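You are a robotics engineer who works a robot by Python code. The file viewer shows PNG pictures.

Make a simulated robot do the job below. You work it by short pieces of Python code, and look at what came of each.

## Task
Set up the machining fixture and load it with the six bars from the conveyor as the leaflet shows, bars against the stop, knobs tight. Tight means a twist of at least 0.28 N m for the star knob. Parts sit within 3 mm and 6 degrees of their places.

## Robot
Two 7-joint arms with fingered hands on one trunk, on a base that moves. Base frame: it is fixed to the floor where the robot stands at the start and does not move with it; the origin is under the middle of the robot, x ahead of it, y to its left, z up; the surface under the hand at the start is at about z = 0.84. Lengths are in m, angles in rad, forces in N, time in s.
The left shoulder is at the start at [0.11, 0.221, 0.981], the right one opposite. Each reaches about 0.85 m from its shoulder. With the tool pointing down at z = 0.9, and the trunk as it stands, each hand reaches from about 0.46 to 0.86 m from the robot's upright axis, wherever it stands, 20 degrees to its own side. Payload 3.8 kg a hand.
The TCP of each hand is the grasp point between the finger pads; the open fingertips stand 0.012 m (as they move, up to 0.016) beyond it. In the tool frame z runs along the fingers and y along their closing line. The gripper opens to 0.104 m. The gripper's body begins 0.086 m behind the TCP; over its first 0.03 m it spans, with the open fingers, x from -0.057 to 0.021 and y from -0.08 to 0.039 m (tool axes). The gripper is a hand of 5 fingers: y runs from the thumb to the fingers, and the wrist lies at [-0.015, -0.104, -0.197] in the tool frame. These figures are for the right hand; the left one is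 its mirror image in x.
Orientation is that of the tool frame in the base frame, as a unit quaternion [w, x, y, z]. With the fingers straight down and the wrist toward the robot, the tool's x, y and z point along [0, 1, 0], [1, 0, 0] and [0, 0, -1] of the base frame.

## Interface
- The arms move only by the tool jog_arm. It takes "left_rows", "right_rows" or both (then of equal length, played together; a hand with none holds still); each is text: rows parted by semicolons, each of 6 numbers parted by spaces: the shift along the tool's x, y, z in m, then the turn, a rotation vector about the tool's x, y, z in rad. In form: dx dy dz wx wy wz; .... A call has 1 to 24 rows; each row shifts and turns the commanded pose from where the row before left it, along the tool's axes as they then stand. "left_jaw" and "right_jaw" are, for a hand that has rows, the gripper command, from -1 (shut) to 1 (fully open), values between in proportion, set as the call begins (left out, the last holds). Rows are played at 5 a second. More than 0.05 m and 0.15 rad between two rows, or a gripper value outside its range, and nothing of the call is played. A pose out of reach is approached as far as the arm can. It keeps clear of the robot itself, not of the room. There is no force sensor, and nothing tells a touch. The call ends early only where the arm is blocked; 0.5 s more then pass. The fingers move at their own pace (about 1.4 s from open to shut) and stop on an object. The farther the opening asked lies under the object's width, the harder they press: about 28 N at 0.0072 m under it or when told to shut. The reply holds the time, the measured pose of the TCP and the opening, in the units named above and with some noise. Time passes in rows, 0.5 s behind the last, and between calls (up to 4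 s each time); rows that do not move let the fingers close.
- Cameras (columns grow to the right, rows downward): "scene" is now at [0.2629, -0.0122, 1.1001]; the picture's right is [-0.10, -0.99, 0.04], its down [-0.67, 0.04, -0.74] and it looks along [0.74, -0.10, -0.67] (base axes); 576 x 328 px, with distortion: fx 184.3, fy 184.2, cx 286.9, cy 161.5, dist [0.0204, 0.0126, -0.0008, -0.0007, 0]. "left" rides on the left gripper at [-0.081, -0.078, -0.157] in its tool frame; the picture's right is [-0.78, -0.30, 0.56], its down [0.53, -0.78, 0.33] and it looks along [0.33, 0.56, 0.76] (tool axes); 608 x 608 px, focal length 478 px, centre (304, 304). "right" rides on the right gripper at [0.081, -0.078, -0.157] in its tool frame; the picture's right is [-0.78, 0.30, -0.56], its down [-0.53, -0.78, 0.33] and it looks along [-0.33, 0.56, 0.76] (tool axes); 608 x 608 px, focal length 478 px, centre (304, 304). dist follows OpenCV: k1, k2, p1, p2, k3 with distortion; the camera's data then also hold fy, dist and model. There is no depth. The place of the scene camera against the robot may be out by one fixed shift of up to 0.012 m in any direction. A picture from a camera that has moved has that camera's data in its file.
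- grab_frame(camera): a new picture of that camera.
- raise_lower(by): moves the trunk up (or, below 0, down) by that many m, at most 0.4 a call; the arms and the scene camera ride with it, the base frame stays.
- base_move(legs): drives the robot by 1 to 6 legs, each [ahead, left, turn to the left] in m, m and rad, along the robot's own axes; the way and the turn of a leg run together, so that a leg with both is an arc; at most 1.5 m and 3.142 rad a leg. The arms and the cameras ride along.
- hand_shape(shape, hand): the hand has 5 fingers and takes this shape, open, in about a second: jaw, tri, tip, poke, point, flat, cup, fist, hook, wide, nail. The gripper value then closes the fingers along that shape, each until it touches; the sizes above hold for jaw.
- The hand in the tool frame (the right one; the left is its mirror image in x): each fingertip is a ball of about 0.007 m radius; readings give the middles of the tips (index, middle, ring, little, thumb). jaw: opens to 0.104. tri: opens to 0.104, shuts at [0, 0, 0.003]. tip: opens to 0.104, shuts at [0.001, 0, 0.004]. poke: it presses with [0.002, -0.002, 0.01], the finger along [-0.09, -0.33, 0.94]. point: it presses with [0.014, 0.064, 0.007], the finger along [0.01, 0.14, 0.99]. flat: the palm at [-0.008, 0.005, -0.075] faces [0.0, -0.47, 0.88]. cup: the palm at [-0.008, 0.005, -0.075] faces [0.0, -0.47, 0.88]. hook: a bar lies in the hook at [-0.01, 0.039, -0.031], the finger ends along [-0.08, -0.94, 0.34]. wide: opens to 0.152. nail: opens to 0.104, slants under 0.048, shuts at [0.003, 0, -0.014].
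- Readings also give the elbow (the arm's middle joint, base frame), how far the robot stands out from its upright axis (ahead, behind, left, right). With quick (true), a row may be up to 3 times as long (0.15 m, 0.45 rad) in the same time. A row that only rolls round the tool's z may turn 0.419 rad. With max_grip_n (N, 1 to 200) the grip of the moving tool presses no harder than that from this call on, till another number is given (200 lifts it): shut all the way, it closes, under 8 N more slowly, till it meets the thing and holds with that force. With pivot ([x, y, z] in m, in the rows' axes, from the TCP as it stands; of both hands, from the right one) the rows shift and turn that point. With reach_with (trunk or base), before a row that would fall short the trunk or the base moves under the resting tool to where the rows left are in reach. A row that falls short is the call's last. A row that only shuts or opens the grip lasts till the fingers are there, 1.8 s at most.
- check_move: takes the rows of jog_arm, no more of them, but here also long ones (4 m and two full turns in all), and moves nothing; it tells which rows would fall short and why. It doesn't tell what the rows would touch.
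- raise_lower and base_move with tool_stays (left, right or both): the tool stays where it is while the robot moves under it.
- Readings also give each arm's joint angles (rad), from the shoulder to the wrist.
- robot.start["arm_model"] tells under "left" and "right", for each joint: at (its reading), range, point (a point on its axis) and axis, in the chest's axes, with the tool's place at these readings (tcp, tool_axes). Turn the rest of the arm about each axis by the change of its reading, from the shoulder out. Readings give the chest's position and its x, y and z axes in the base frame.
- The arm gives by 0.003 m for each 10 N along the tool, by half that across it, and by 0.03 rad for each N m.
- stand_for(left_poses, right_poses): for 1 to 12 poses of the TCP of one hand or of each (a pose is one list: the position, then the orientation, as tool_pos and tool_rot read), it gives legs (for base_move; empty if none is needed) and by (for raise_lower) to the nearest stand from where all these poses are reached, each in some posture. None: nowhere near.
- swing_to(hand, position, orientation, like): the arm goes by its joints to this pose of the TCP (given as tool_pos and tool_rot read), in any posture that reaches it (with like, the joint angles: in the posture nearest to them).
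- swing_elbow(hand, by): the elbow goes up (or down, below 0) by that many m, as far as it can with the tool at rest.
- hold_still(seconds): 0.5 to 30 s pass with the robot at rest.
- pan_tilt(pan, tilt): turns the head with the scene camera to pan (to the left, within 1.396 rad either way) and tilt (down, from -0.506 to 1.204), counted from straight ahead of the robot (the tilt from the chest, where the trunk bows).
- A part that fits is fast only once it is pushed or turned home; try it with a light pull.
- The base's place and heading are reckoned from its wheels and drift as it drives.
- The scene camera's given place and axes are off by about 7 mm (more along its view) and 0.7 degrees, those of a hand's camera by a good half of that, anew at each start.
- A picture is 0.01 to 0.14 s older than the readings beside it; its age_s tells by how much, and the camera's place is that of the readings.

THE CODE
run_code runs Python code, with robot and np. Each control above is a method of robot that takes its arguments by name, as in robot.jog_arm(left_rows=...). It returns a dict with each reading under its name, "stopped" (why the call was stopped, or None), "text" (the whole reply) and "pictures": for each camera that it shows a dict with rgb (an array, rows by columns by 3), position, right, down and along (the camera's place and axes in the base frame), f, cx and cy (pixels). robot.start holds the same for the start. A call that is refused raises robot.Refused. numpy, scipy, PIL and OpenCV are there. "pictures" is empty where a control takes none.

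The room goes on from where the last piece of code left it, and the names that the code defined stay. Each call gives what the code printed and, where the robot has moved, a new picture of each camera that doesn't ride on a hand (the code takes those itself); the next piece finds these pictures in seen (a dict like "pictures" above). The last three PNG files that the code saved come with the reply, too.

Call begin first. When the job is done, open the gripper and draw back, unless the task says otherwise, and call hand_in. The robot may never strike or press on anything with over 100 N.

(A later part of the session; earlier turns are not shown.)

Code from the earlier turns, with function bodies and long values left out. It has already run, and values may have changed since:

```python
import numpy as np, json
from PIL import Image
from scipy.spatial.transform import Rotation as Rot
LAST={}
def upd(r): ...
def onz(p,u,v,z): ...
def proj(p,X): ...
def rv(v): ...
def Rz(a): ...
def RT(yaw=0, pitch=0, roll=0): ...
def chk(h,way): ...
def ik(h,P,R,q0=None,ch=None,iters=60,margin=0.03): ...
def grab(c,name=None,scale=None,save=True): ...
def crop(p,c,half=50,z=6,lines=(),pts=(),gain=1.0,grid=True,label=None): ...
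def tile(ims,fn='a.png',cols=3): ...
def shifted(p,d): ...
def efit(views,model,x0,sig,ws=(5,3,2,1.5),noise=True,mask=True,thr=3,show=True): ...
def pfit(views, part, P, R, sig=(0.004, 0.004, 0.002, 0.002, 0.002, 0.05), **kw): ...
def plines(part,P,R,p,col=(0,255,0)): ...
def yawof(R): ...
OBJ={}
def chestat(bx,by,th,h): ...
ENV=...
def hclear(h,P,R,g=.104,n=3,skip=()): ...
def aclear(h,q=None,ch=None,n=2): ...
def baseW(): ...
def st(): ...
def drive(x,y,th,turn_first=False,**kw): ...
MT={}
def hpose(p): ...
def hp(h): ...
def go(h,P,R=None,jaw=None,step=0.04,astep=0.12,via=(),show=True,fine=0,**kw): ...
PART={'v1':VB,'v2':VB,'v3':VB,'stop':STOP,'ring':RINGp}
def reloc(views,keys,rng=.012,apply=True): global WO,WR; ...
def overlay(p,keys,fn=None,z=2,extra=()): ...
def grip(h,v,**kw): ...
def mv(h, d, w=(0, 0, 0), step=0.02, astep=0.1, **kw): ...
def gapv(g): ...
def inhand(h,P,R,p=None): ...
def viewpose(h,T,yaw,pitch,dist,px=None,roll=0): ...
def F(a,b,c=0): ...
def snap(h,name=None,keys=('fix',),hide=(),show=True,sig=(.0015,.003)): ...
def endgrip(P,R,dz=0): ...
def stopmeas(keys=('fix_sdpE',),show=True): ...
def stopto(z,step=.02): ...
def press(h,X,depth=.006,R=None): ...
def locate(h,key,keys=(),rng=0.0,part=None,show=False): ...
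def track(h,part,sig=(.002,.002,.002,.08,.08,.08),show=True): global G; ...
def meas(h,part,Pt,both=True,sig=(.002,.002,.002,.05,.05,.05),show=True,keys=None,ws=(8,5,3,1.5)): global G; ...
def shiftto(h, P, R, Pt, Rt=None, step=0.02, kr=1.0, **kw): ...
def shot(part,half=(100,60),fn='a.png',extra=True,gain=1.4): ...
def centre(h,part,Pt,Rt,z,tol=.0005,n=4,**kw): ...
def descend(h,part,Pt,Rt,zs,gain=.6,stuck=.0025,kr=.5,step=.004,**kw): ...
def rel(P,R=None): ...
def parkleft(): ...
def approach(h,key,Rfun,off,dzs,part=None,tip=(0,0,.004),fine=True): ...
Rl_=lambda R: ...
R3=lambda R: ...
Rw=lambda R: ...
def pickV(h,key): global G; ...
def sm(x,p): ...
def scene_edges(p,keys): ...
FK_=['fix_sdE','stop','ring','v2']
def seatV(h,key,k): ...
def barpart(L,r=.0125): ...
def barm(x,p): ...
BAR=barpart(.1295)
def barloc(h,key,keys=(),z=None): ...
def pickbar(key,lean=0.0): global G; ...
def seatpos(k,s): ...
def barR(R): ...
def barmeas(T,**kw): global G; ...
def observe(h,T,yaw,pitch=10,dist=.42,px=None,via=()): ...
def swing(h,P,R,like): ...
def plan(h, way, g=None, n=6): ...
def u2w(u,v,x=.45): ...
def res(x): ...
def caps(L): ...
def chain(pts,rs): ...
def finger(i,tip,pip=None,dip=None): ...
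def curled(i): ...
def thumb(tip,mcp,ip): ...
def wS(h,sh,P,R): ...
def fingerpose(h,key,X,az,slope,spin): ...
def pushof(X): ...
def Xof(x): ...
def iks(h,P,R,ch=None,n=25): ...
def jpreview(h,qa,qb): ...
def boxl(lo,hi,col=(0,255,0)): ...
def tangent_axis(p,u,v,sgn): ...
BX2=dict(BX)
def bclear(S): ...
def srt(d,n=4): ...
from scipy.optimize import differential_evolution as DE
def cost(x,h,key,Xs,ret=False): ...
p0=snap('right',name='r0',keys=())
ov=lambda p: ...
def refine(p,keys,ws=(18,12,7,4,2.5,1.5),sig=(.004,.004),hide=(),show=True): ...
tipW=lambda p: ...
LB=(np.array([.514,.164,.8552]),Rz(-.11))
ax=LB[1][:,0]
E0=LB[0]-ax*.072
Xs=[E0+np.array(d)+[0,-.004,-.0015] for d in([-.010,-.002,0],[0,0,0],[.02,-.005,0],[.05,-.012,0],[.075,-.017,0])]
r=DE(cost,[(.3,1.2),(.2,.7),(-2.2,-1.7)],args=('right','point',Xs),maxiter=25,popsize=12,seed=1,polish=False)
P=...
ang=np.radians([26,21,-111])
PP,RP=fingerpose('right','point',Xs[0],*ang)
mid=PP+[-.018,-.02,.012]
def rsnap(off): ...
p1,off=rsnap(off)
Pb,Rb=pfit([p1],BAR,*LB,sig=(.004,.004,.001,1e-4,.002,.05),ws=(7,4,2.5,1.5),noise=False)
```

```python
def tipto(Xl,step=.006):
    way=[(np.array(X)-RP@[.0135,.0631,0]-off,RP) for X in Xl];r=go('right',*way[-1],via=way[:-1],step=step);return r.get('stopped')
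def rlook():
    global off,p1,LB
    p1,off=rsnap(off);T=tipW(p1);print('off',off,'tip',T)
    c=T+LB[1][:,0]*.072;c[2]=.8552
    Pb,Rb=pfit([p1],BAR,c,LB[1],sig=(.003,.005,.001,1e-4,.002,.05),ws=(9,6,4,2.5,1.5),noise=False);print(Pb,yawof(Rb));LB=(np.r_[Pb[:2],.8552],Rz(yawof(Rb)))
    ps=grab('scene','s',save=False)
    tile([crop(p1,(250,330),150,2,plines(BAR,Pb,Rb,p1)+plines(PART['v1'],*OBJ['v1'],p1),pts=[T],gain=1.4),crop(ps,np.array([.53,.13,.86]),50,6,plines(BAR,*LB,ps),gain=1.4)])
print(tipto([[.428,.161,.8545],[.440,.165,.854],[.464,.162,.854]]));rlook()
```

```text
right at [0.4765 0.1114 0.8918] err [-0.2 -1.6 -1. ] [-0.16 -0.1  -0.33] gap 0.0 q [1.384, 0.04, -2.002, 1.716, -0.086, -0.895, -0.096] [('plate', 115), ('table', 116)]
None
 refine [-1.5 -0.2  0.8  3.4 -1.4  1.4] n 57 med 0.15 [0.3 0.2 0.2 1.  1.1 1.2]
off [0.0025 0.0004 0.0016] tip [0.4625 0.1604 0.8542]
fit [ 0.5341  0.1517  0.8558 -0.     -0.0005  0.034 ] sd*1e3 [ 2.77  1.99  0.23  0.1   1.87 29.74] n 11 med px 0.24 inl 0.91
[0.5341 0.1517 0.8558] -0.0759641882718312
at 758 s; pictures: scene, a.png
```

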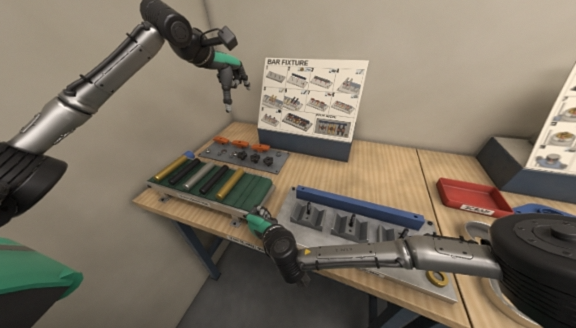

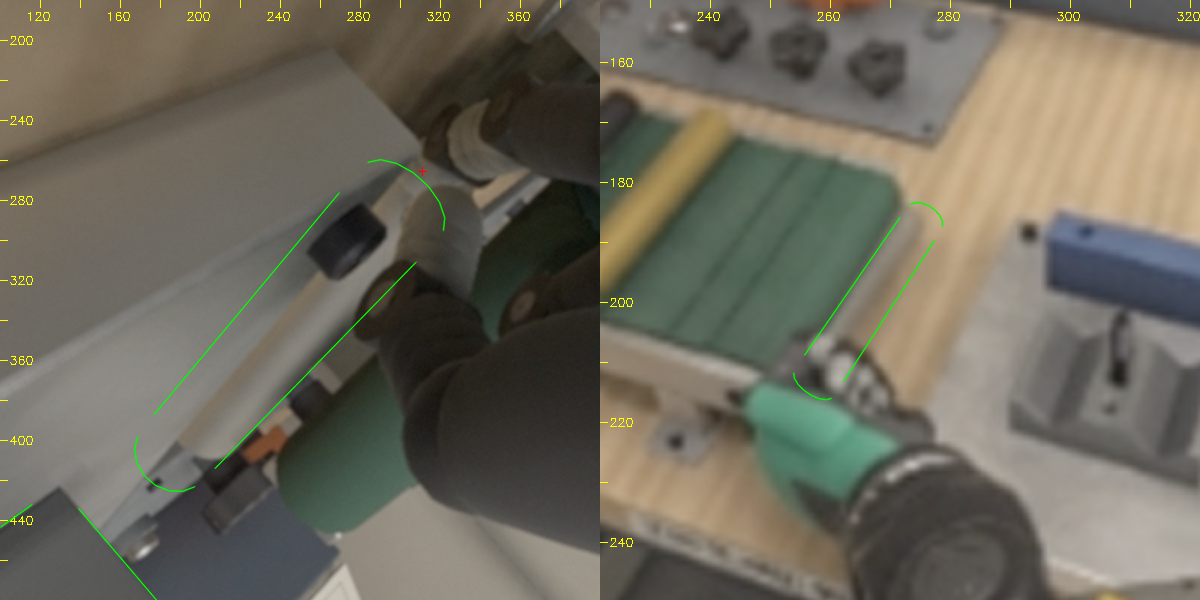

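```python
pl=snap('left',keys=());print(proj(pl,np.array([.59,.15,.855])),pl['position'])
for yaw,pit in[(-30,-5),(-30,-15),(-45,-10),(-20,-15)]:
    Pv,Rv=viewpose('left',[.6,.14,.86],yaw,pit,.40);print(yaw,pit,Pv,Pv+Rv@MT['left'],hclear('left',Pv,Rv),ik('left',Pv,Rv))
Image.fromarray(pl['rgb']).save('a.png')
```

```text
[[683.1297 515.3443]] [0.5085 0.1665 1.3086]
-30 -5 [0.4945 0.2911 1.0234] [0.3986 0.253  1.1866] [('conv', 69), ('table', 163), ('plate', 217)] (array([ 0.874 ,  1.5876, -0.7494,  1.8729,  1.7303, -1.0679, -0.2559]), 0.0)
-30 -15 [0.5213 0.2757 1.0499] [0.4508 0.2229 1.2217] [('conv', 86), ('table', 179), ('stop', 218)] (array([ 1.1196,  1.2727, -0.7782,  1.6989,  1.5156, -1.4882, -0.1595]), 0.0)
-45 -10 [0.5478 0.3027 1.0373] [0.4555 0.2805 1.2055] [('conv', 78), ('table', 172), ('lwall', 208)] (array([ 1.1074,  1.2189, -0.7614,  1.4923,  1.6252, -1.4529, -0.5848]), 0.0)
-20 -15 [0.4989 0.2599 1.0499] [0.4386 0.1957 1.2217] [('conv', 86), ('table', 179), ('stop', 212)] (array([ 1.0745,  1.3555, -0.7649,  1.8569,  1.4843, -1.4526,  0.104 ]), 0.0)
at 760 s; pictures: a.png
```

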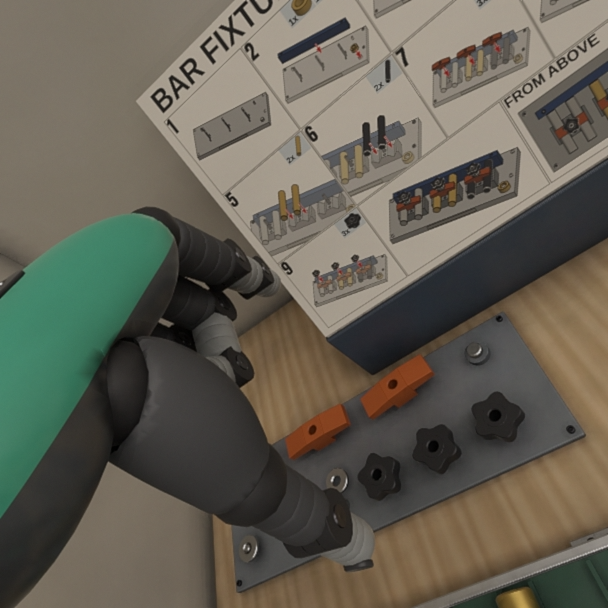

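```python
for yaw,pit in[(-20,-20),(-10,-20),(-10,-25)]:
    Pv,Rv=viewpose('left',[.58,.14,.86],yaw,pit,.42,px=(500,380));print(yaw,pit,Pv,Pv+Rv@MT['left'],hclear('left',Pv,Rv),ik('left',Pv,Rv))
Pv,Rv=viewpose('left',[.58,.14,.86],-15,-22,.42,px=(500,380));go('left',Pv,Rv)
pl=snap('left',keys=FK_)
tile([crop(pl,(304,304),304,1,grid=False),crop(pl,np.array([.56,.15,.855]),100,3,plines(BAR,*LB,pl),gain=1.4)])
```

```text
-20 -20 [0.636  0.1645 1.1033] [0.5899 0.0951 1.2775] [('conv', 167), ('leaf', 192), ('stand', 192)] (array([ 1.504 ,  0.6496, -0.9285,  1.1577,  1.1992, -1.7214,  0.0435]), 0.0)
-10 -20 [0.6309 0.1739 1.1033] [0.5975 0.0975 1.2775] [('conv', 165), ('stand', 194), ('leaf', 194)] (array([ 1.4849,  0.6851, -0.9157,  1.2127,  1.1587, -1.7389,  0.2172]), 0.0)
-10 -25 [0.6516 0.1702 1.0985] [0.6332 0.0912 1.2737] [('conv', 169), ('leaf', 172), ('stand', 174)] (array([ 1.5669,  0.5377, -0.9617,  0.9322,  1.1247, -1.761 ,  0.1131]), 0.0)
left at [0.642  0.166  1.1012] err [ 0.2 -1.1 -0.4] [-0.1  -0.2  -0.07] gap 0.097 q [1.517, 0.611, -0.929, 1.093, 1.157, -1.745, 0.098] [('conv', 198), ('lwall', 270)]
 snap left [-0.5 -0.3  0.8  1.1  1.  -0.6] n 45 med 0.16
at 764 s; pictures: scene, a.png
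```

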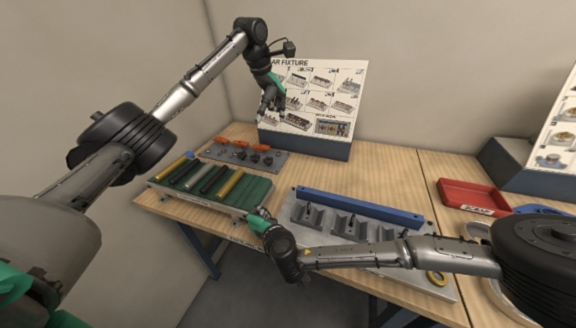

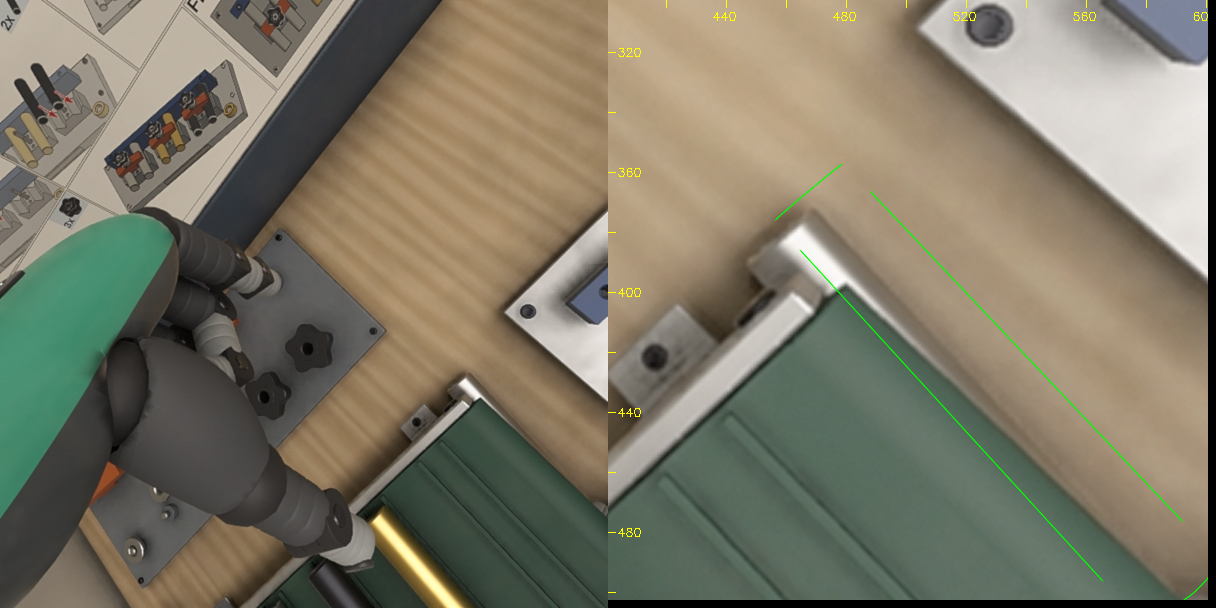

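```python
a_=onz(pl,469,372,.8552);b_=onz(pl,447,391,.8552);c_=onz(pl,540,452,.8552);print(a_,b_,c_)
Pb,Rb=pfit([pl],BAR,np.array([.533,.166,.8552]),Rz(-.03),sig=(.004,.004,.0005,1e-4,.002,.05),ws=(7,4,2.5,1.5),noise=False);print(Pb,yawof(Rb))
Image.fromarray(crop(pl,np.array([.56,.15,.855]),100,5,plines(BAR,Pb,Rb,pl),gain=1.2)).save('a.png')
```

```text
[0.5947 0.1492 0.8552] [0.5961 0.1738 0.8552] [0.5148 0.1571 0.8552]
fit [ 0.5324  0.1706  0.8552 -0.      0.      0.0312] sd*1e3 [0.28 0.15 0.5  0.1  2.   4.06] n 19 med px 0.14 inl 0.84
[0.5324 0.1706 0.8552] 0.0011506446955959146
at 764 s; pictures: a.png
```

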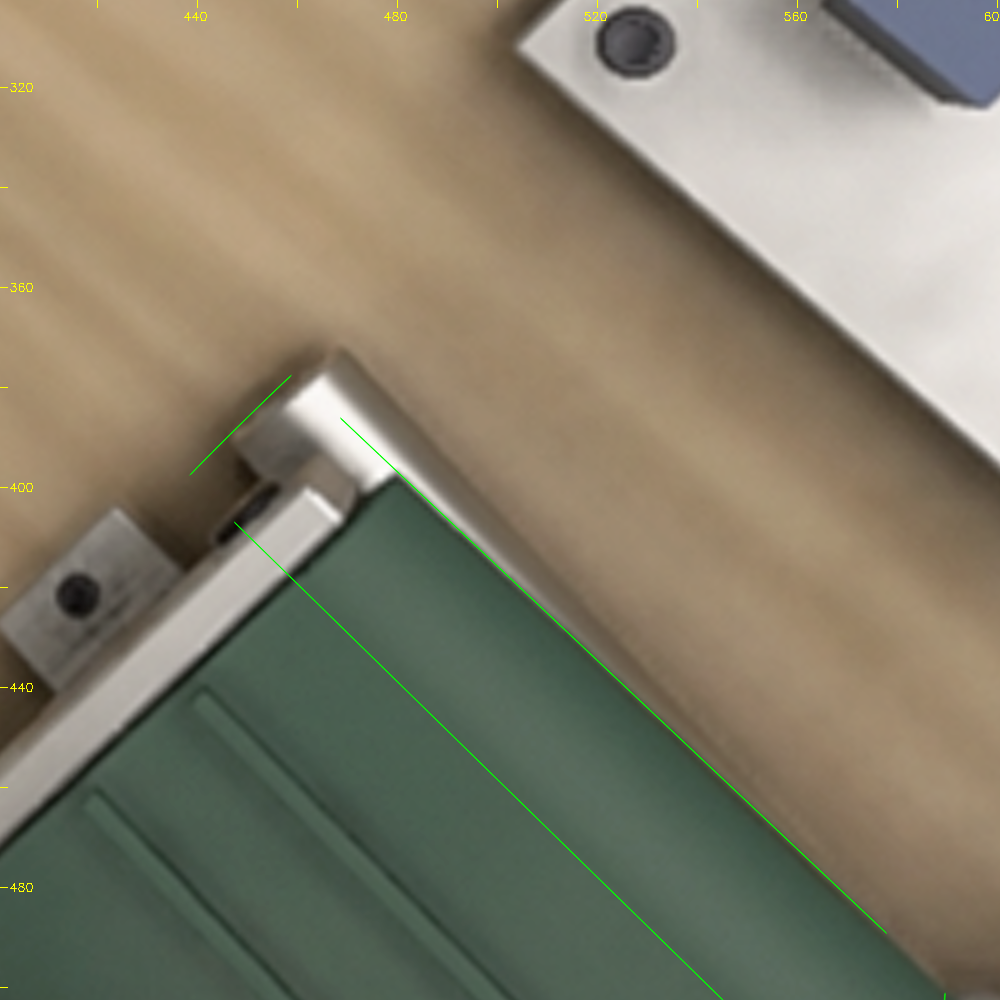

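```python
LB=(np.array([.531,.168,.8552]),Rz(-.10));ax=LB[1][:,0];E0=LB[0]-ax*.072;print(E0)
Xs=[E0+np.array(d)+[0,-.001,-.003] for d in([-.006,-.001,0],[.015,-.0015,0],[.035,-.0035,0])]
for key in('point','tip'):
  for b in([(0,1.8),(.05,.7),(-2.4,-1.5)],[(0,1.8),(.05,.7),(-3.3,-2.4)]):
    r=DE(cost,b,args=('right',key,Xs),maxiter=30,popsize=12,seed=1,polish=False);print(key,np.degrees(r.x),cost(r.x,'right',key,Xs,1))
    P,R=fingerpose('right',key,Xs[-1],*r.x);print(' cam',P+R@MT['right'],ik('right',P,R))
print(cost(ang,'right','point',Xs,1))
```

```text
[0.4594 0.1752 0.8552]
point [ 23.7518  17.2395 -99.7432] [[('pbolt', np.float64(0.6)), ('roll', np.float64(1.1))], [('rail', np.float64(0.5)), ('roll', np.float64(0.6))], [('table', np.float64(0.6)), ('plate', np.float64(2.0))]]
 cam [ 0.3532 -0.0001  0.8529] (array([ 1.2342,  0.0554, -1.9315,  1.577 , -0.338 , -0.8464,  0.1181]), 0.0)
point [  85.525    13.5895 -153.6666] [[('roll', np.float64(0.5)), ('plate', np.float64(2.0))], [('roll', np.float64(1.0)), ('plate', np.float64(1.7))], [('stud', np.float64(0.5)), ('plate', np.float64(0.6))]]
 cam [ 0.586  -0.0102  0.9416] (array([ 1.2505,  0.0719, -1.6426,  1.1466, -0.9021,  0.5979, -0.7056]), 0.0)
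tip [ 37.4173  22.7382 -93.469 ] [[('roll', np.float64(0.4)), ('plate', np.float64(0.9))], [('plate', np.float64(0.9)), ('roll', np.float64(0.9))], [('vb', np.float64(0.5)), ('plate', np.float64(0.9))]]
 cam [ 0.3784 -0.02    0.8754] (array([ 1.3397,  0.1091, -1.919 ,  1.5351,  0.0026, -0.4767,  0.0427]), 0.0)
tip [ 103.0059   17.7305 -175.2944] [[('roll', np.float64(2.5)), ('pbolt', np.float64(2.6))], [('roll', np.float64(3.0)), ('plate', np.float64(3.2))], [('plate', np.float64(2.5)), ('roll', np.float64(5.0))]]
 cam [0.6005 0.0214 0.9817] (array([ 1.2828,  0.0228, -1.6524,  1.0903, -1.0385,  0.6799, -1.0028]), 0.0)
[[('roll', np.float64(-5.4)), ('rail', np.float64(-1.2))], [('roll', np.float64(-5.1)), ('rail', np.float64(-1.0))], [('roll', np.float64(-3.1)), ('rail', np.float64(4.8))]]
at 764 s; pictures: none, as the robot has not moved
```

```python
print(LAST['right_fingertips'][0])
Xs=[E0+np.array(d)+[0,-.007,-.003] for d in([-.006,-.001,0],[.015,-.0015,0],[.045,-.0045,0])]
r=DE(cost,[(0,1.2),(.05,.7),(-2.4,-1.5)],args=('right','point',Xs),maxiter=30,popsize=12,seed=1,polish=False);print(np.degrees(r.x),cost(r.x,'right','point',Xs,1))
P,R=fingerpose('right','point',Xs[-1],*r.x);print(' cam',P+R@MT['right'],ik('right',P,R))
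print(cost(ang,'right','point',Xs,1));print(Xs)
S=wS('right','point',P,R);print(S[np.argsort(S[:,2]-S[:,3])[:6]])
```

```text
[0.0135, 0.0631, 0.0]
[  42.6036   28.9002 -103.941 ] [[('roll', np.float64(4.0)), ('rail', np.float64(4.0))], [('roll', np.float64(4.5)), ('plate', np.float64(5.4))], [('vb', np.float64(4.0)), ('plate', np.float64(4.0))]]
 cam [ 0.4344 -0.0412  0.8994] (array([ 1.5247,  0.0702, -2.0363,  1.4703,  0.1274, -0.2713, -0.1362]), 0.0)
[[('roll', np.float64(0.5)), ('rail', np.float64(4.4))], [('roll', np.float64(0.9)), ('rail', np.float64(3.0))], [('roll', np.float64(3.9)), ('table', np.float64(6.6))]]
[array([0.4534, 0.1672, 0.8522]), array([0.4744, 0.1667, 0.8522]), array([0.5044, 0.1637, 0.8522])]
[[0.5028 0.1657 0.8508 0.0075]
 [0.4972 0.1616 0.854  0.0077]
 [0.4917 0.1575 0.8572 0.008 ]
 [0.4917 0.1575 0.8572 0.008 ]
 [0.4876 0.1535 0.8607 0.0083]
 [0.4836 0.1495 0.8642 0.0085]]
at 764 s; pictures: none, as the robot has not moved
```

```python
ang=np.radians([41,28,-104.5]);print(cost(ang,'right','point',Xs,1))
tipto([[.452,.159,.854]]);RPo=RP;_,RP=fingerpose('right','point',Xs[0],*ang)
w=Rot.from_matrix(RP@RPo.T).as_rotvec();way=[(np.array([.451,.159,.854])-rv(w*t)@RPo@[.0135,.0631,0]-off,rv(w*t)@RPo) for t in(.25,.5,.75,1)]
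go('right',*way[-1],via=way[:-1],step=.012)
p1,off=rsnap(off);print('off',off,'tip',tipW(p1))
print(tipto([[.452,.168,.8525],[.480,.1665,.8525]]));p1,off=rsnap(off);print('off',off,'tip',tipW(p1),LAST['right_fingertips'][0])
pl=snap('left',keys=FK_)
tile([crop(p1,(250,330),150,2,plines(PART['v1'],*OBJ['v1'],p1),pts=[tipW(p1)],gain=1.4),crop(pl,np.array([.58,.15,.855]),100,3,plines(BAR,LB[0]+ax*.02,LB[1],pl),gain=1.2)])
```

```text
[[('rail', np.float64(3.9)), ('roll', np.float64(4.0))], [('roll', np.float64(4.5)), ('plate', np.float64(5.2))], [('plate', np.float64(1.8)), ('roll', np.float64(7.2))]]
right at [0.4671 0.1107 0.891 ] err [ 0.6  0.8 -0.2] [0.25 0.23 0.23] gap 0.0 q [1.375, 0.051, -2.004, 1.747, -0.103, -0.913, -0.093] [('table', 119), ('plate', 120)]
right at [0.4816 0.1137 0.8877] err [ 0.3 -0.9  1.4] [-0.19  0.01 -0.21] gap 0.0958 q [1.482, 0.133, -2.009, 1.702, 0.049, -0.497, -0.127] [('stud1', 102), ('plate', 105)]
 refine [ 0.5  0.3 -1.6  3.5 -2.4  1.6] n 70 med 0.29 [0.2 0.3 0.2 1.5 1.5 1.4]
off [0.0028 0.001  0.0009] tip [0.4517 0.1587 0.8543]
right at [0.5084 0.1218 0.8844] err [-1.6  0.2 -1.1] [-0.15  0.07  0.27] gap 0.0 q [1.491, 0.096, -2.012, 1.583, 0.082, -0.4, -0.14] [('stud1', 75), ('stud2', 96)]
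None
 refine [-0.7 -1.7  1.7 -3.1  1.9 -0. ] n 70 med 0.25 [0.1 0.1 0.1 1.1 1.3 0.9]
off [ 0.002  -0.0008  0.0018] tip [0.4775 0.1645 0.8522] [0.0137, 0.0639, -0.0006]
 snap left [-0.5 -0.5  1.1  1.2  0.5 -0. ] n 45 med 0.19
at 773 s; pictures: scene, a.png
```

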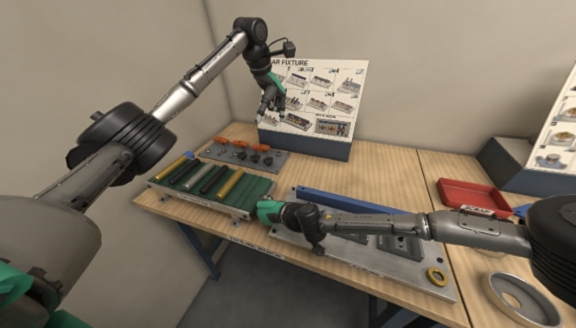

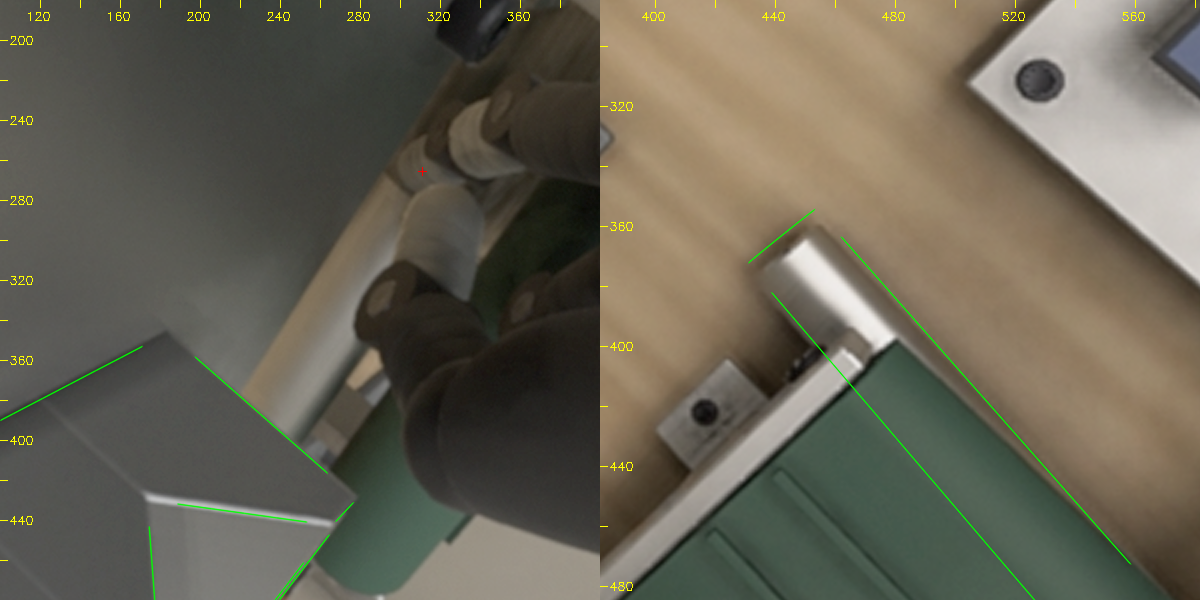

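```python
print(tipto([[.504,.1635,.853]]));p1,off=rsnap(off);print('off',off,'tip',tipW(p1),LAST['right_fingertips'][0],'cam',p1['position'])
pl=snap('left',keys=FK_);ps=grab('scene','s',save=False)
tile([crop(ps,np.array([.45,0,.9]),50,6,gain=1.4),crop(pl,np.array([.58,.15,.855]),100,3,plines(BAR,LB[0]+ax*.043,LB[1],pl),gain=1.2)])
```

```text
right at [0.535  0.1201 0.8855] err [ 0.1 -0.2  0.4] [-0.09 -0.36 -0.01] gap 0.0959 q [1.496, 0.08, -2.012, 1.496, 0.094, -0.332, -0.147] [('stud1', 56), ('stud2', 82)]
None
 refine [-0.   1.6 -0.3 -0.6  1.3 -1.5] n 74 med 0.39 [0.1 0.1 0.1 0.8 0.9 0.8]
off [0.0022 0.0006 0.0013] tip [0.5045 0.1646 0.8525] [0.0146, 0.0618, 0.0001] cam [ 0.4217 -0.0391  0.8976]
 snap left [-0.6 -0.5  1.1  1.3  0.8  0.3] n 44 med 0.14
at 777 s; pictures: scene, a.png
```

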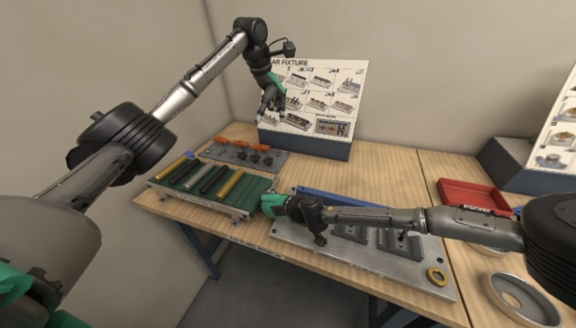

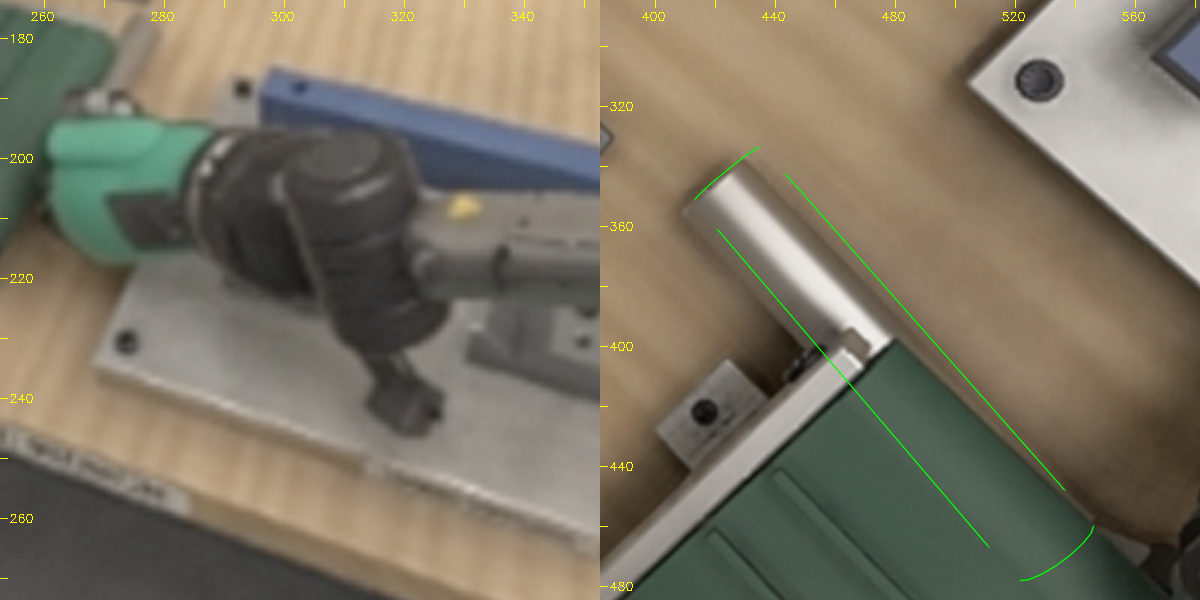

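```python
tipto([[.490,.160,.854],[.470,.140,.862]],step=.012)
P,R=hp('right');way=[(P+[-.01,-.015,.03],R),(P+[-.01,-.03,.15],R),(np.array([.52,-.1,1.10]),RT(.6,.5)),(np.array([.5,-.33,1.08]),RT(.7))]
for t in(0,.5,1):print(srt(bclear(wS('right','point',P+t*np.array([-.01,-.015,.03]),R)),3))
go('right',*way[1],via=way[:1],step=.025);plan('right',way[2:]);go('right',*way[-1],via=way[2:3])
upd(robot.hand_shape(shape='tri',hand='right'));upd(robot.hand_shape(shape='tri',hand='left'))
pl=snap('left',keys=FK_)
def bfit(p,P,R,sig=(.004,.004,.0005,1e-4,.002,.05),ws=(6,4,2.5,1.5),mask=True):
    Pb,Rb=pfit([p],BAR,P,R,sig=sig,ws=ws,noise=False,mask=mask,show=False);print(' bar',Pb,'yaw %.3f'%yawof(Rb),'n',len(efit.r),'med %.2f'%np.median(np.abs(efit.r)));return Pb,Rz(yawof(Rb))
print(onz(pl,429,337,.8552),onz(pl,409,356,.8552))
Pb,Rb=bfit(pl,np.array([.574,.167,.8552]),Rz(-.065),ws=(3,2,1.5))
Image.fromarray(crop(pl,np.array([.58,.15,.855]),100,4,plines(BAR,Pb,Rb,pl),gain=1.2)).save('a.png')
```

```text
right at [0.5033 0.095  0.8953] err [ 2.7 -0.4  0.6] [ 0.25  0.42 -0.15] gap 0.0 q [1.532, 0.185, -2.028, 1.709, 0.042, -0.428, -0.091] [('stud1', 95), ('stud2', 98)]
[('vb', np.float64(4.5)), ('plate', np.float64(6.8)), ('table', np.float64(10.1))]
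[('vb', np.float64(12.5)), ('roll', np.float64(13.0)), ('plate', np.float64(20.2))]
[('roll', np.float64(16.1)), ('vb', np.float64(20.9)), ('plate', np.float64(32.2))]
right at [0.4905 0.0675 1.0454] err [-2.8  2.7  0.1] [-0.08  0.05 -0.02] gap 0.0 q [2.012, 0.305, -2.025, 2.009, 0.456, -0.417, -0.124] [('stud2', 211), ('stud1', 221)]
 plan q [ 1.68  1.34 -1.4   2.05  1.66 -1.1   0.01] err 0.0000 [('stud1', 108), ('stud3', 137), ('stud2', 143), ('conv', 144)] | every row is in reach
right at [ 0.499  -0.3332  1.0794] err [-1.  -3.2 -0.6] [-0.04 -0.17  0.32] gap 0.0 q [1.656, 1.347, -1.377, 2.049, 1.665, -1.1, -0.007] [('stud3', 338), ('table', 355)]
 snap left [-0.4 -0.5  1.1  1.2  0.8 -0.1] n 43 med 0.18
[0.6385 0.1509 0.8552] [0.6395 0.1752 0.8552]
 bar [0.5742 0.1661 0.8551] yaw -0.056 n 24 med 0.18
at 792 s; pictures: scene, a.png
```

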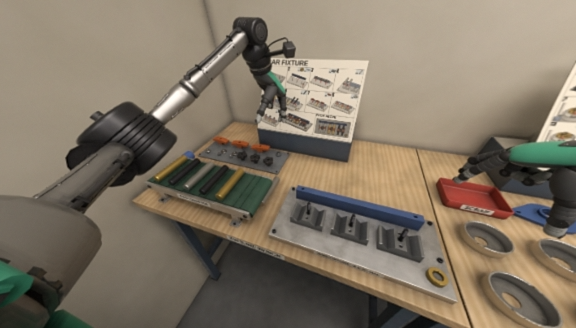

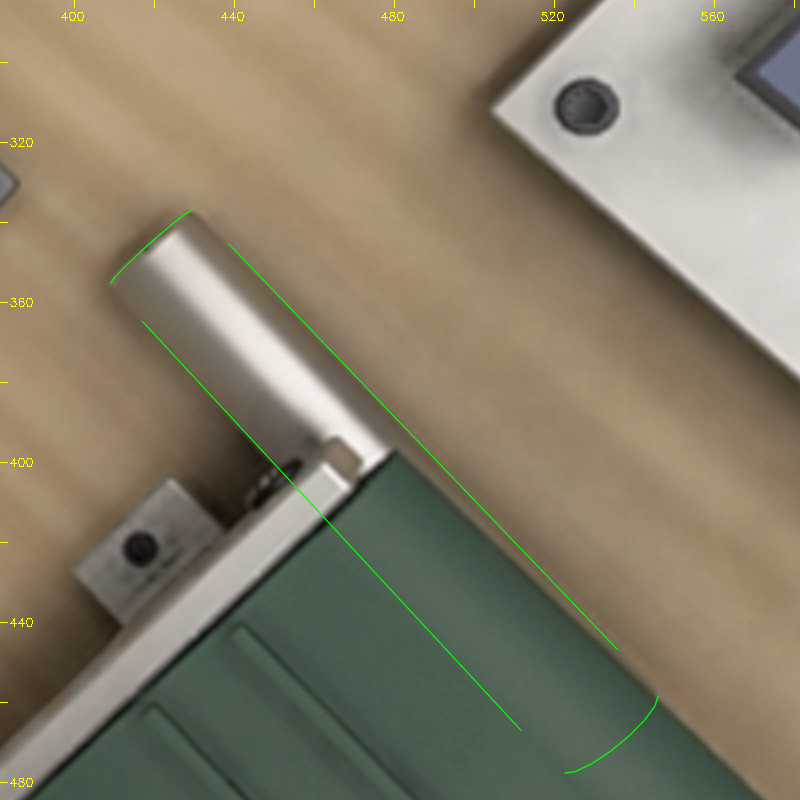

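```python
OBJ['b1']=(np.r_[Pb[:2],.8552],Rb);ENV.pop('b1',None) if 'ENV' in globals() else None
RL=lambda R:RT(yawof(R)-np.pi/2)
T=Pb+Rb@[.047,0,0]+[0,0,.003];Rg=RL(Rb)
plan('left',[(T+[0,0,.15],Rg),(T+[0,0,.04],Rg),(T,Rg),(T+[.1,-.045,0],Rg)],g=.05)
print(hclear('left',T,Rg,.05))
```

```text
plan q [ 1.29  0.29 -0.82  0.36  1.46 -1.5  -1.7 ] err 0.0663 [('table', 3), ('conv', 15), ('plate', 22), ('stand', 58)] | left hand would fall short: row 5 (row 5: the arm is stretched; short by 0.081 m and 0.0 rad; the last pose is in reach with the trunk moved by -0.15 m; with re
[('table', 3), ('conv', 15), ('plate', 24)]
at 794 s; pictures: scene
```

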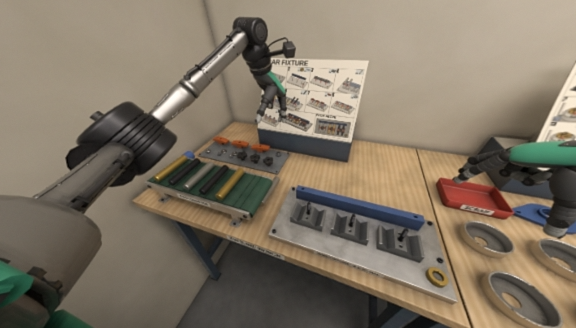

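```python
print(chk('left',[(T+[0,0,.15],Rg),(T+[0,0,.04],Rg),(T,Rg),(T+[.1,-.045,0],Rg)]))
b=baseW()
for dx,hh in[(0,.195),(0,.1),(0,.04),(.09,.195),(.09,.15),(.06,.1)]:
    ch=chestat(b[0]+dx,b[1],b[2],hh);print(dx,hh,ch[0],[np.round(ik('left',X,Rg,np.array([1.3,.5,-.8,1,1.46,-1.5,-1.7]),ch)[0][3],2) for X in(T,T+[.08,-.04,0],seatpos(0,-1)+[-.027,0,.004])],ik('left',T+[.08,-.04,0],Rg,np.array([1.3,.5,-.8,1,1.46,-1.5,-1.7]),ch)[1])
```

```text
left hand would fall short: row 5 (row 5: the arm is stretched; short by 0.081 m and 0.0 rad; the last pose is in reach with the trunk moved by -0.15 m; with reach_with the robot looks for a place from which the rows are in reach)
left fingertips at the last pose, as now bent (base frame): [[0.632, -0.182, 0.855], [0.649, -0.189, 0.854], [0.69, -0.135, 0.913], [0.702, -0.139, 0.92], [0.689, -0.077, 0.857]]
0 0.195 [ 0.0407 -0.0945  1.2069] [np.float64(0.79), np.float64(0.4), np.float64(1.85)] 0.03936930399209061
0 0.1 [ 0.078  -0.095   1.1033] [np.float64(1.22), np.float64(0.57), np.float64(2.05)] 0.0
0 0.04 [ 0.1015 -0.0954  1.0379] [np.float64(1.36), np.float64(0.86), np.float64(2.12)] 0.0
0.09 0.195 [ 0.1307 -0.0945  1.2069] [np.float64(1.41), np.float64(0.96), np.float64(2.19)] 0.0
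0.09 0.15 [ 0.1484 -0.0948  1.1579] [np.float64(1.56), np.float64(1.17), np.float64(2.31)] 0.0
0.06 0.1 [ 0.138  -0.095   1.1033] [np.float64(1.55), np.float64(1.15), np.float64(2.28)] 0.0
at 796 s; pictures: scene
```

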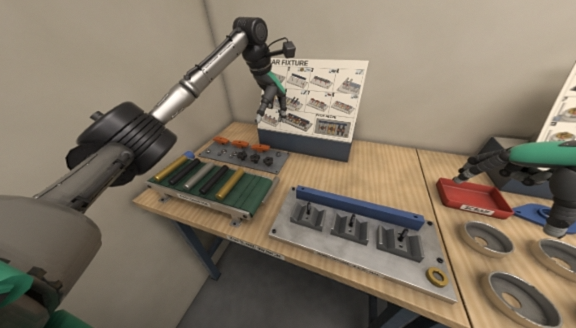

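```python
go('left',np.array([.56,.14,1.10]),RT(-.8,-.1));b=baseW();drive(b[0]+.08,b[1],b[2]);
observe('left',[.53,-.05,.89],-65,10,.42);observe('right',[.53,-.1,.89],72,10,.42)
a1=snap('left',keys=());a2=snap('right',keys=());x=reloc([a1,a2],FK_);st()
tile([overlay(a1,FK_,z=1),overlay(a2,FK_,z=1)])
```

```text
left at [0.5604 0.1407 1.1011] err [0.4 0.7 1.1] [0.2  0.25 0.26] gap 0.0986 q [1.223, 0.958, -0.726, 1.703, 1.47, -1.545, -0.171] [('lwall', 190), ('conv', 199)]
 observer left [0.5082 0.1813 1.0174] [('conv', 59), ('stop', 131)] [('lwall', 127), ('conv', 209)] [-1. -0.  1.]
 observer right [ 0.5367 -0.3322  1.0175] [('stud3', 94), ('stop', 110)] [('stop', 291), ('stud3', 293)] [-0.  1.  1.]
fit [-0.0007  0.0003  0.0004 -0.0015] sd*1e3 [0.38 0.36 0.3  0.63] n 1829 med px 0.30 inl 0.79
left [0.5089 0.1814 1.0172] z [ 0.0729 -0.1617 -0.9841] gap 0.0986 q [0.616, 1.791, -0.691, 2.108, 2.395, -0.822, -1.094] elb [0.1571 0.412  1.2609] [('lwall', 128), ('conv', 210)] [('conv', 59), ('stop', 132)]
right [ 0.5396 -0.3325  1.0163] z [ 0.0577  0.1648 -0.9846] gap 0.0971 q [1.442, 1.47, -1.401, 2.011, 2.162, -0.969, -0.934] elb [ 0.2115 -0.6071  1.2026] [('stop', 291), ('stud3', 293)] [('stud3', 95), ('stop', 109)]
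base [ 0.1261 -0.1018 -0.0083] chest [ 0.118  -0.0981  1.2128] pitch 0.079 trunk [-0.285, 0.172] out [0.477, 0.393, 0.579, 0.574] t 806.0
at 807 s; pictures: scene, a.png
```

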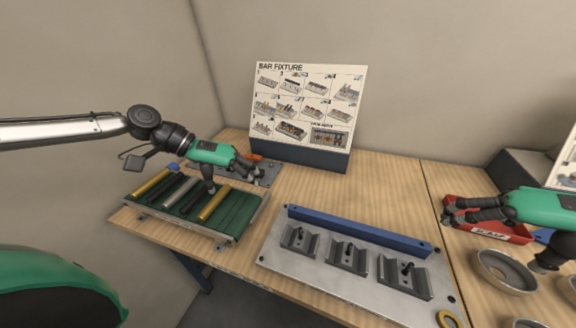

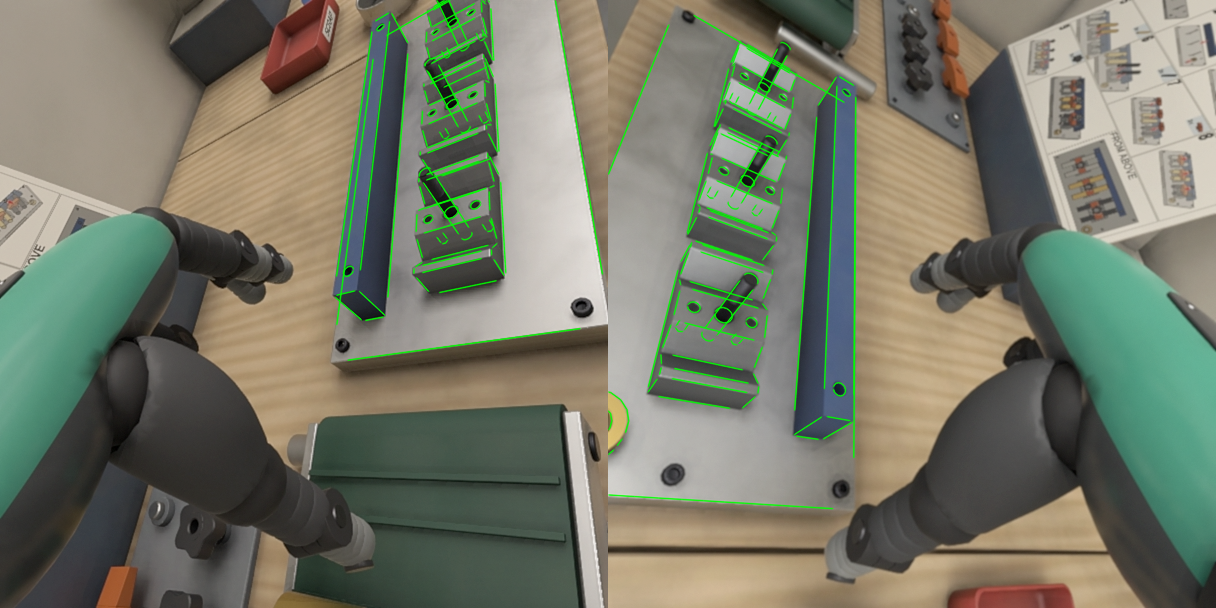

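```python
go('left',T+[0,0,.15],Rg,jaw=gapv(.05));upd(robot.swing_elbow(hand='left',by=-.08));print(LAST['left_joint angles'])
go('left',T+[0,0,.05],Rg,step=.025)
pl=snap('left',keys=FK_);pr=snap('right',keys=FK_)
Pb2,Rb2=pfit([pl,pr],BAR,*OBJ['b1'],sig=(.003,.003,.0005,1e-4,.002,.02),ws=(5,3,2,1.5),noise=False);print(Pb2,yawof(Rb2),hpose(pl)[0]-T)
tile([crop(pl,T,150,2,plines(BAR,Pb2,Rb2,pl),gain=1.2),crop(pr,T,75,4,plines(BAR,Pb2,Rb2,pr),gain=1.2)])
```

```text
left at [0.6228 0.1653 1.0055] err [ 1.7  1.8 -2.6] [0.35 0.19 0.07] gap 0.0494 q [1.051, 0.908, -0.703, 1.442, 1.772, -1.662, -1.182] [('conv', 127), ('lwall', 199)]
[0.845, 0.607, -0.206, 1.443, 1.391, -1.96, -1.178]
left at [0.6196 0.1615 0.9111] err [-1.5 -2.1  3. ] [ 0.05 -0.43  0.06] gap 0.0501 q [0.702, 0.679, -0.333, 1.41, 1.424, -1.726, -1.318] [('conv', 70), ('table', 127)]
 snap left [-0.1  1.2  0.7 -0.8  4.6 -0.5] n 343 med 0.26
 snap right [ 0.4  0.3 -0.7  0.   1.2 -0.5] n 968 med 0.33
fit [0.5728 0.1647 0.8552 0.     0.0006 0.0565] sd*1e3 [0.2  0.11 0.22 0.1  1.93 2.16] n 46 med px 0.52 inl 0.65
[0.5728 0.1647 0.8552] 0.0009171335211181834 [-0.0022 -0.0009  0.0534]
at 815 s; pictures: scene, a.png
```

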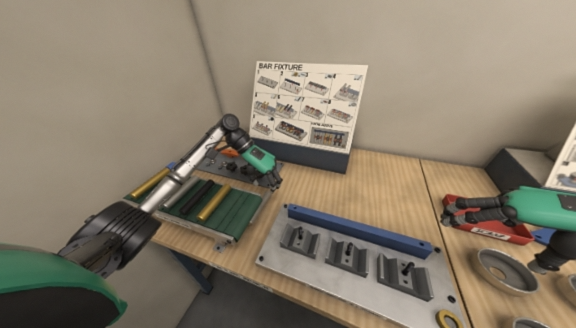

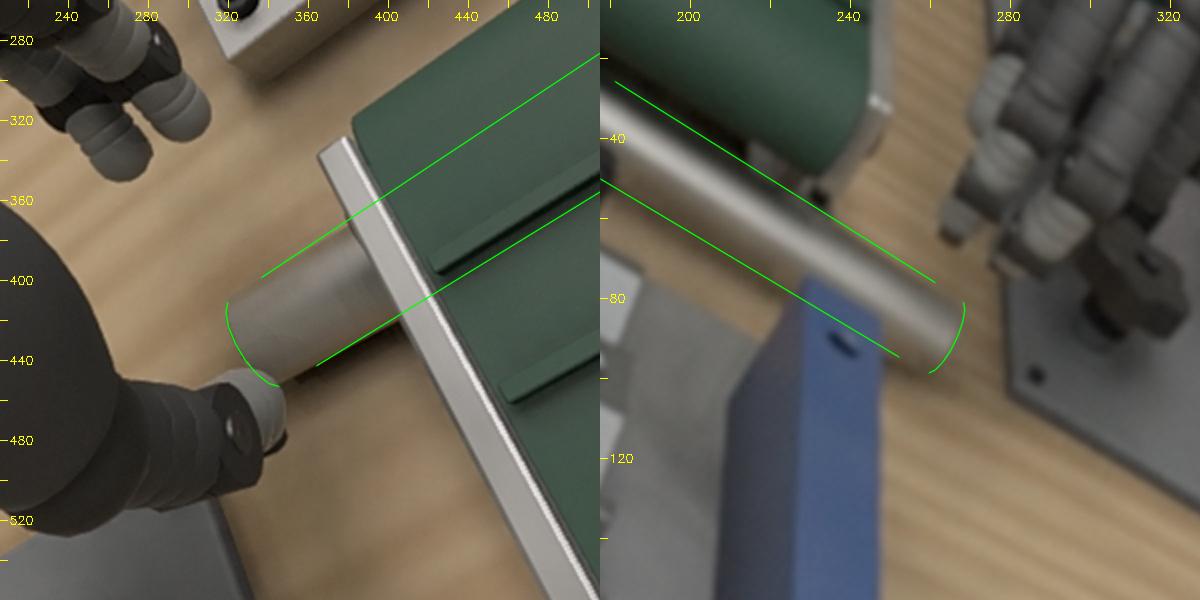

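```python
upd(robot.swing_elbow(hand='left',by=.06));print(LAST['left_joint angles'],aclear('left'))
T=np.array([.620,.1642,.859]);Rg=RL(Rz(-.03));go('left',T+[0,0,.02],Rg,step=.015,fine=1);go('left',T,Rg,step=.008,fine=1)
pl=snap('left',keys=FK_);print(hpose(pl)[0])
grip('left',-1,max_grip_n=15);pl2=snap('left',keys=FK_)
tile([crop(pl,T,150,2,plines(BAR,Pb2,Rb2,pl),gain=1.2),crop(pl2,T,150,2,plines(BAR,Pb2,Rb2,pl2),gain=1.2)])
```

```text
[0.925, 0.92, -0.805, 1.405, 1.758, -1.47, -1.323] [('conv', 117), ('table', 186)]
left at [0.6195 0.1646 0.8802] err [-0.5  0.4  1.2] [-0.08  0.2   0.08] gap 0.0501 q [0.876, 0.901, -0.808, 1.363, 1.742, -1.422, -1.354] [('conv', 96), ('table', 177)]
left at [0.6192 0.166  0.8588] err [-0.8  1.8 -0.2] [ 0.02 -0.3   0.06] gap 0.0501 q [0.845, 0.888, -0.812, 1.34, 1.726, -1.389, -1.391] [('conv', 78), ('table', 167)]
 snap left [-0.4 -0.2  0.  -1.5  2.8  0.6] n 127 med 0.18
[0.6184 0.1657 0.8586]
gap 0.0195 [[-0.0097, 0.0151, 0.0042], [0.0075, 0.0149, 0.0024], [0.0254, -0.0069, -0.0594], [0.036, -0.0081, -0.0656], [-0.0002, -0.0195, 0.0018]]
 snap left [-0.4 -0.3 -0.1 -1.6  2.8  0.5] n 129 med 0.15
at 825 s; pictures: scene, a.png
```

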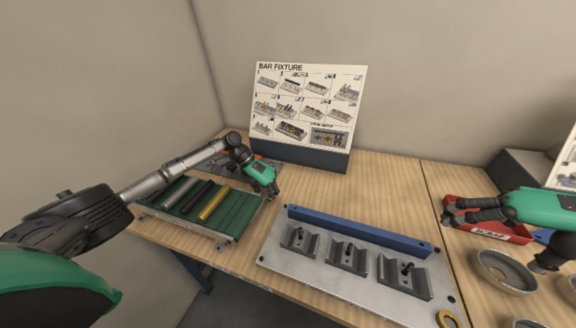

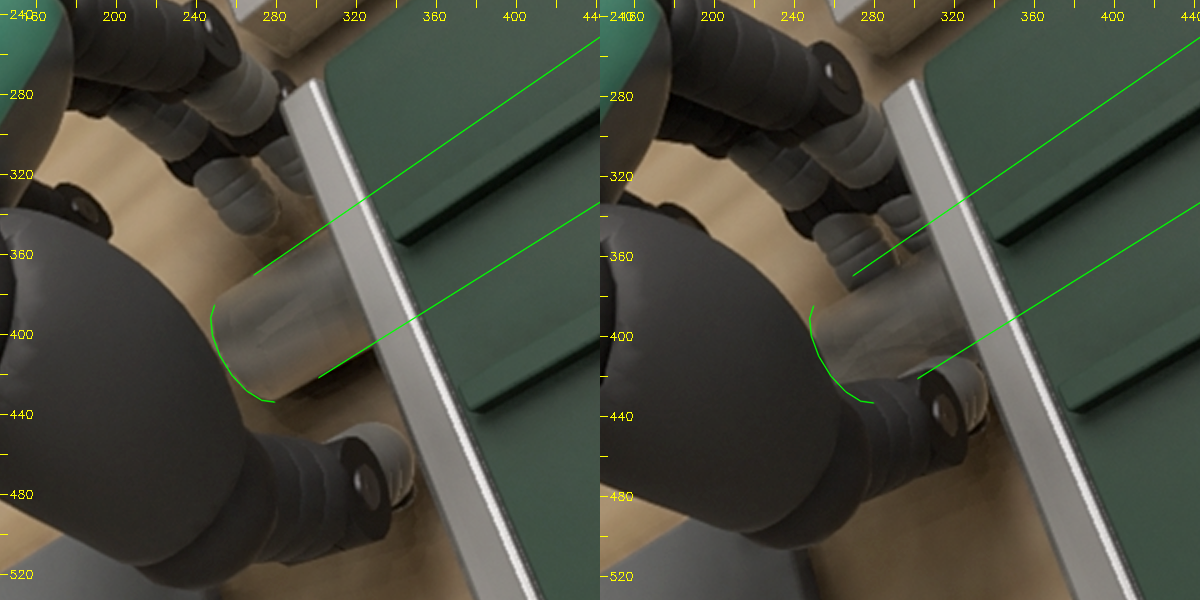

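```python
P,R=hp('left');go('left',P+[.09,-.042,.001],R,via=[(P+[.03,-.008,.001],R)],step=.008)
pl=snap('left',keys=FK_);pr=snap('right',keys=FK_);print(LAST['left_finger_gap'])
c=hpose(pl)[0]+[-.046,.004,0];c[2]=.8552
Pb,Rb=bfit(pl,c,Rz(-.05),sig=(.004,.006,.0005,1e-4,.002,.1),ws=(14,9,6,4,2.5,1.5))
tile([crop(pl,(304,304),300,1,plines(BAR,Pb,Rb,pl),gain=1.2),crop(pr,c,75,4,plines(BAR,Pb,Rb,pr),gain=1.2)])
```

```text
left at [0.7094 0.1245 0.8583] err [-0.3  0.4 -1.4] [ 0.    0.12 -0.05] gap 0.0193 q [1.121, 0.51, -0.871, 0.771, 1.607, -1.461, -1.532] [('conv', 83), ('leaf', 109)]
 snap left [-1.4 -1.6  0.4 -0.2  0.4  0.2] n 33 med 0.08
 snap right [ 0.5  0.4 -0.6 -0.3  1.9 -0.7] n 969 med 0.33
0.0193
 bar [0.6635 0.1274 0.8545] yaw -0.042 n 29 med 0.17
at 832 s; pictures: scene, a.png
```

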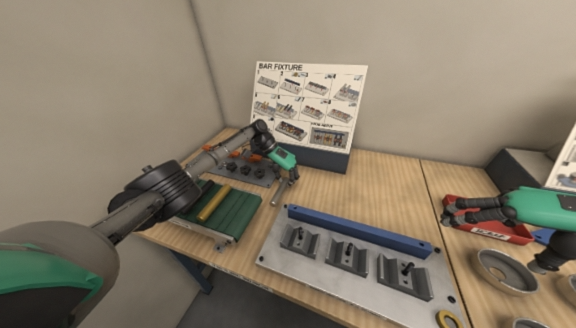

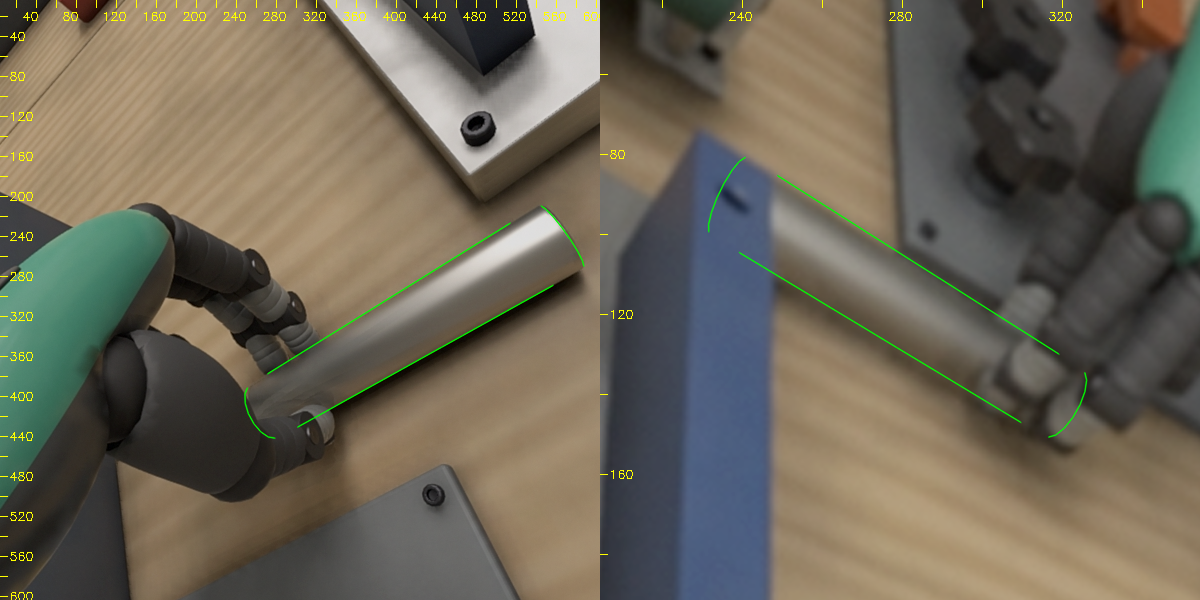

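```python
grip('left',gapv(.046),max_grip_n=200);mv('left',[0,0,.002])
pl=snap('left',keys=());Pb,Rb=bfit(pl,Pb,Rb,ws=(9,6,4,2.5,1.5))
def bargoal(Pb,Rb,s,dx=-.008):
    Rg=RT(yawof(Rb)+s*np.pi/2);return Pb+Rb@[dx,0,0]+[0,0,-.0015]-Rg@[0,-.001,.0035],Rg
T,Rg=bargoal(np.r_[Pb[:2],.8552],Rb,-1);go('left',T+[0,0,.001],Rg,step=.015,fine=1)
pl=snap('left',keys=());Pb,Rb=bfit(pl,Pb,Rb);print(inhand('left',Pb,Rb,pl)[0],hpose(pl)[0])
Image.fromarray(crop(pl,(304,304),300,1,plines(BAR,Pb,Rb,pl),gain=1.2)).save('a.png')
```

```text
gap 0.0453 [[-0.0092, 0.0295, 0.0042], [0.0084, 0.0298, 0.0038], [0.0254, -0.0062, -0.0563], [0.037, -0.0082, -0.0621], [0.0002, -0.0308, 0.0026]]
 bar [0.665  0.1262 0.854 ] yaw -0.039 n 36 med 0.20
left at [0.6581 0.1246 0.8578] err [ 1.1 -0.9 -0.4] [0.21 0.04 0.13] gap 0.0453 q [0.965, 0.717, -0.873, 1.168, 1.667, -1.405, -1.382] [('conv', 81), ('stand', 148)]
 bar [0.6647 0.1264 0.8539] yaw -0.037 n 20 med 0.09
[ 0.0065 -0.002   0.004 ] [0.6581 0.1246 0.8579]
at 840 s; pictures: scene, a.png
```

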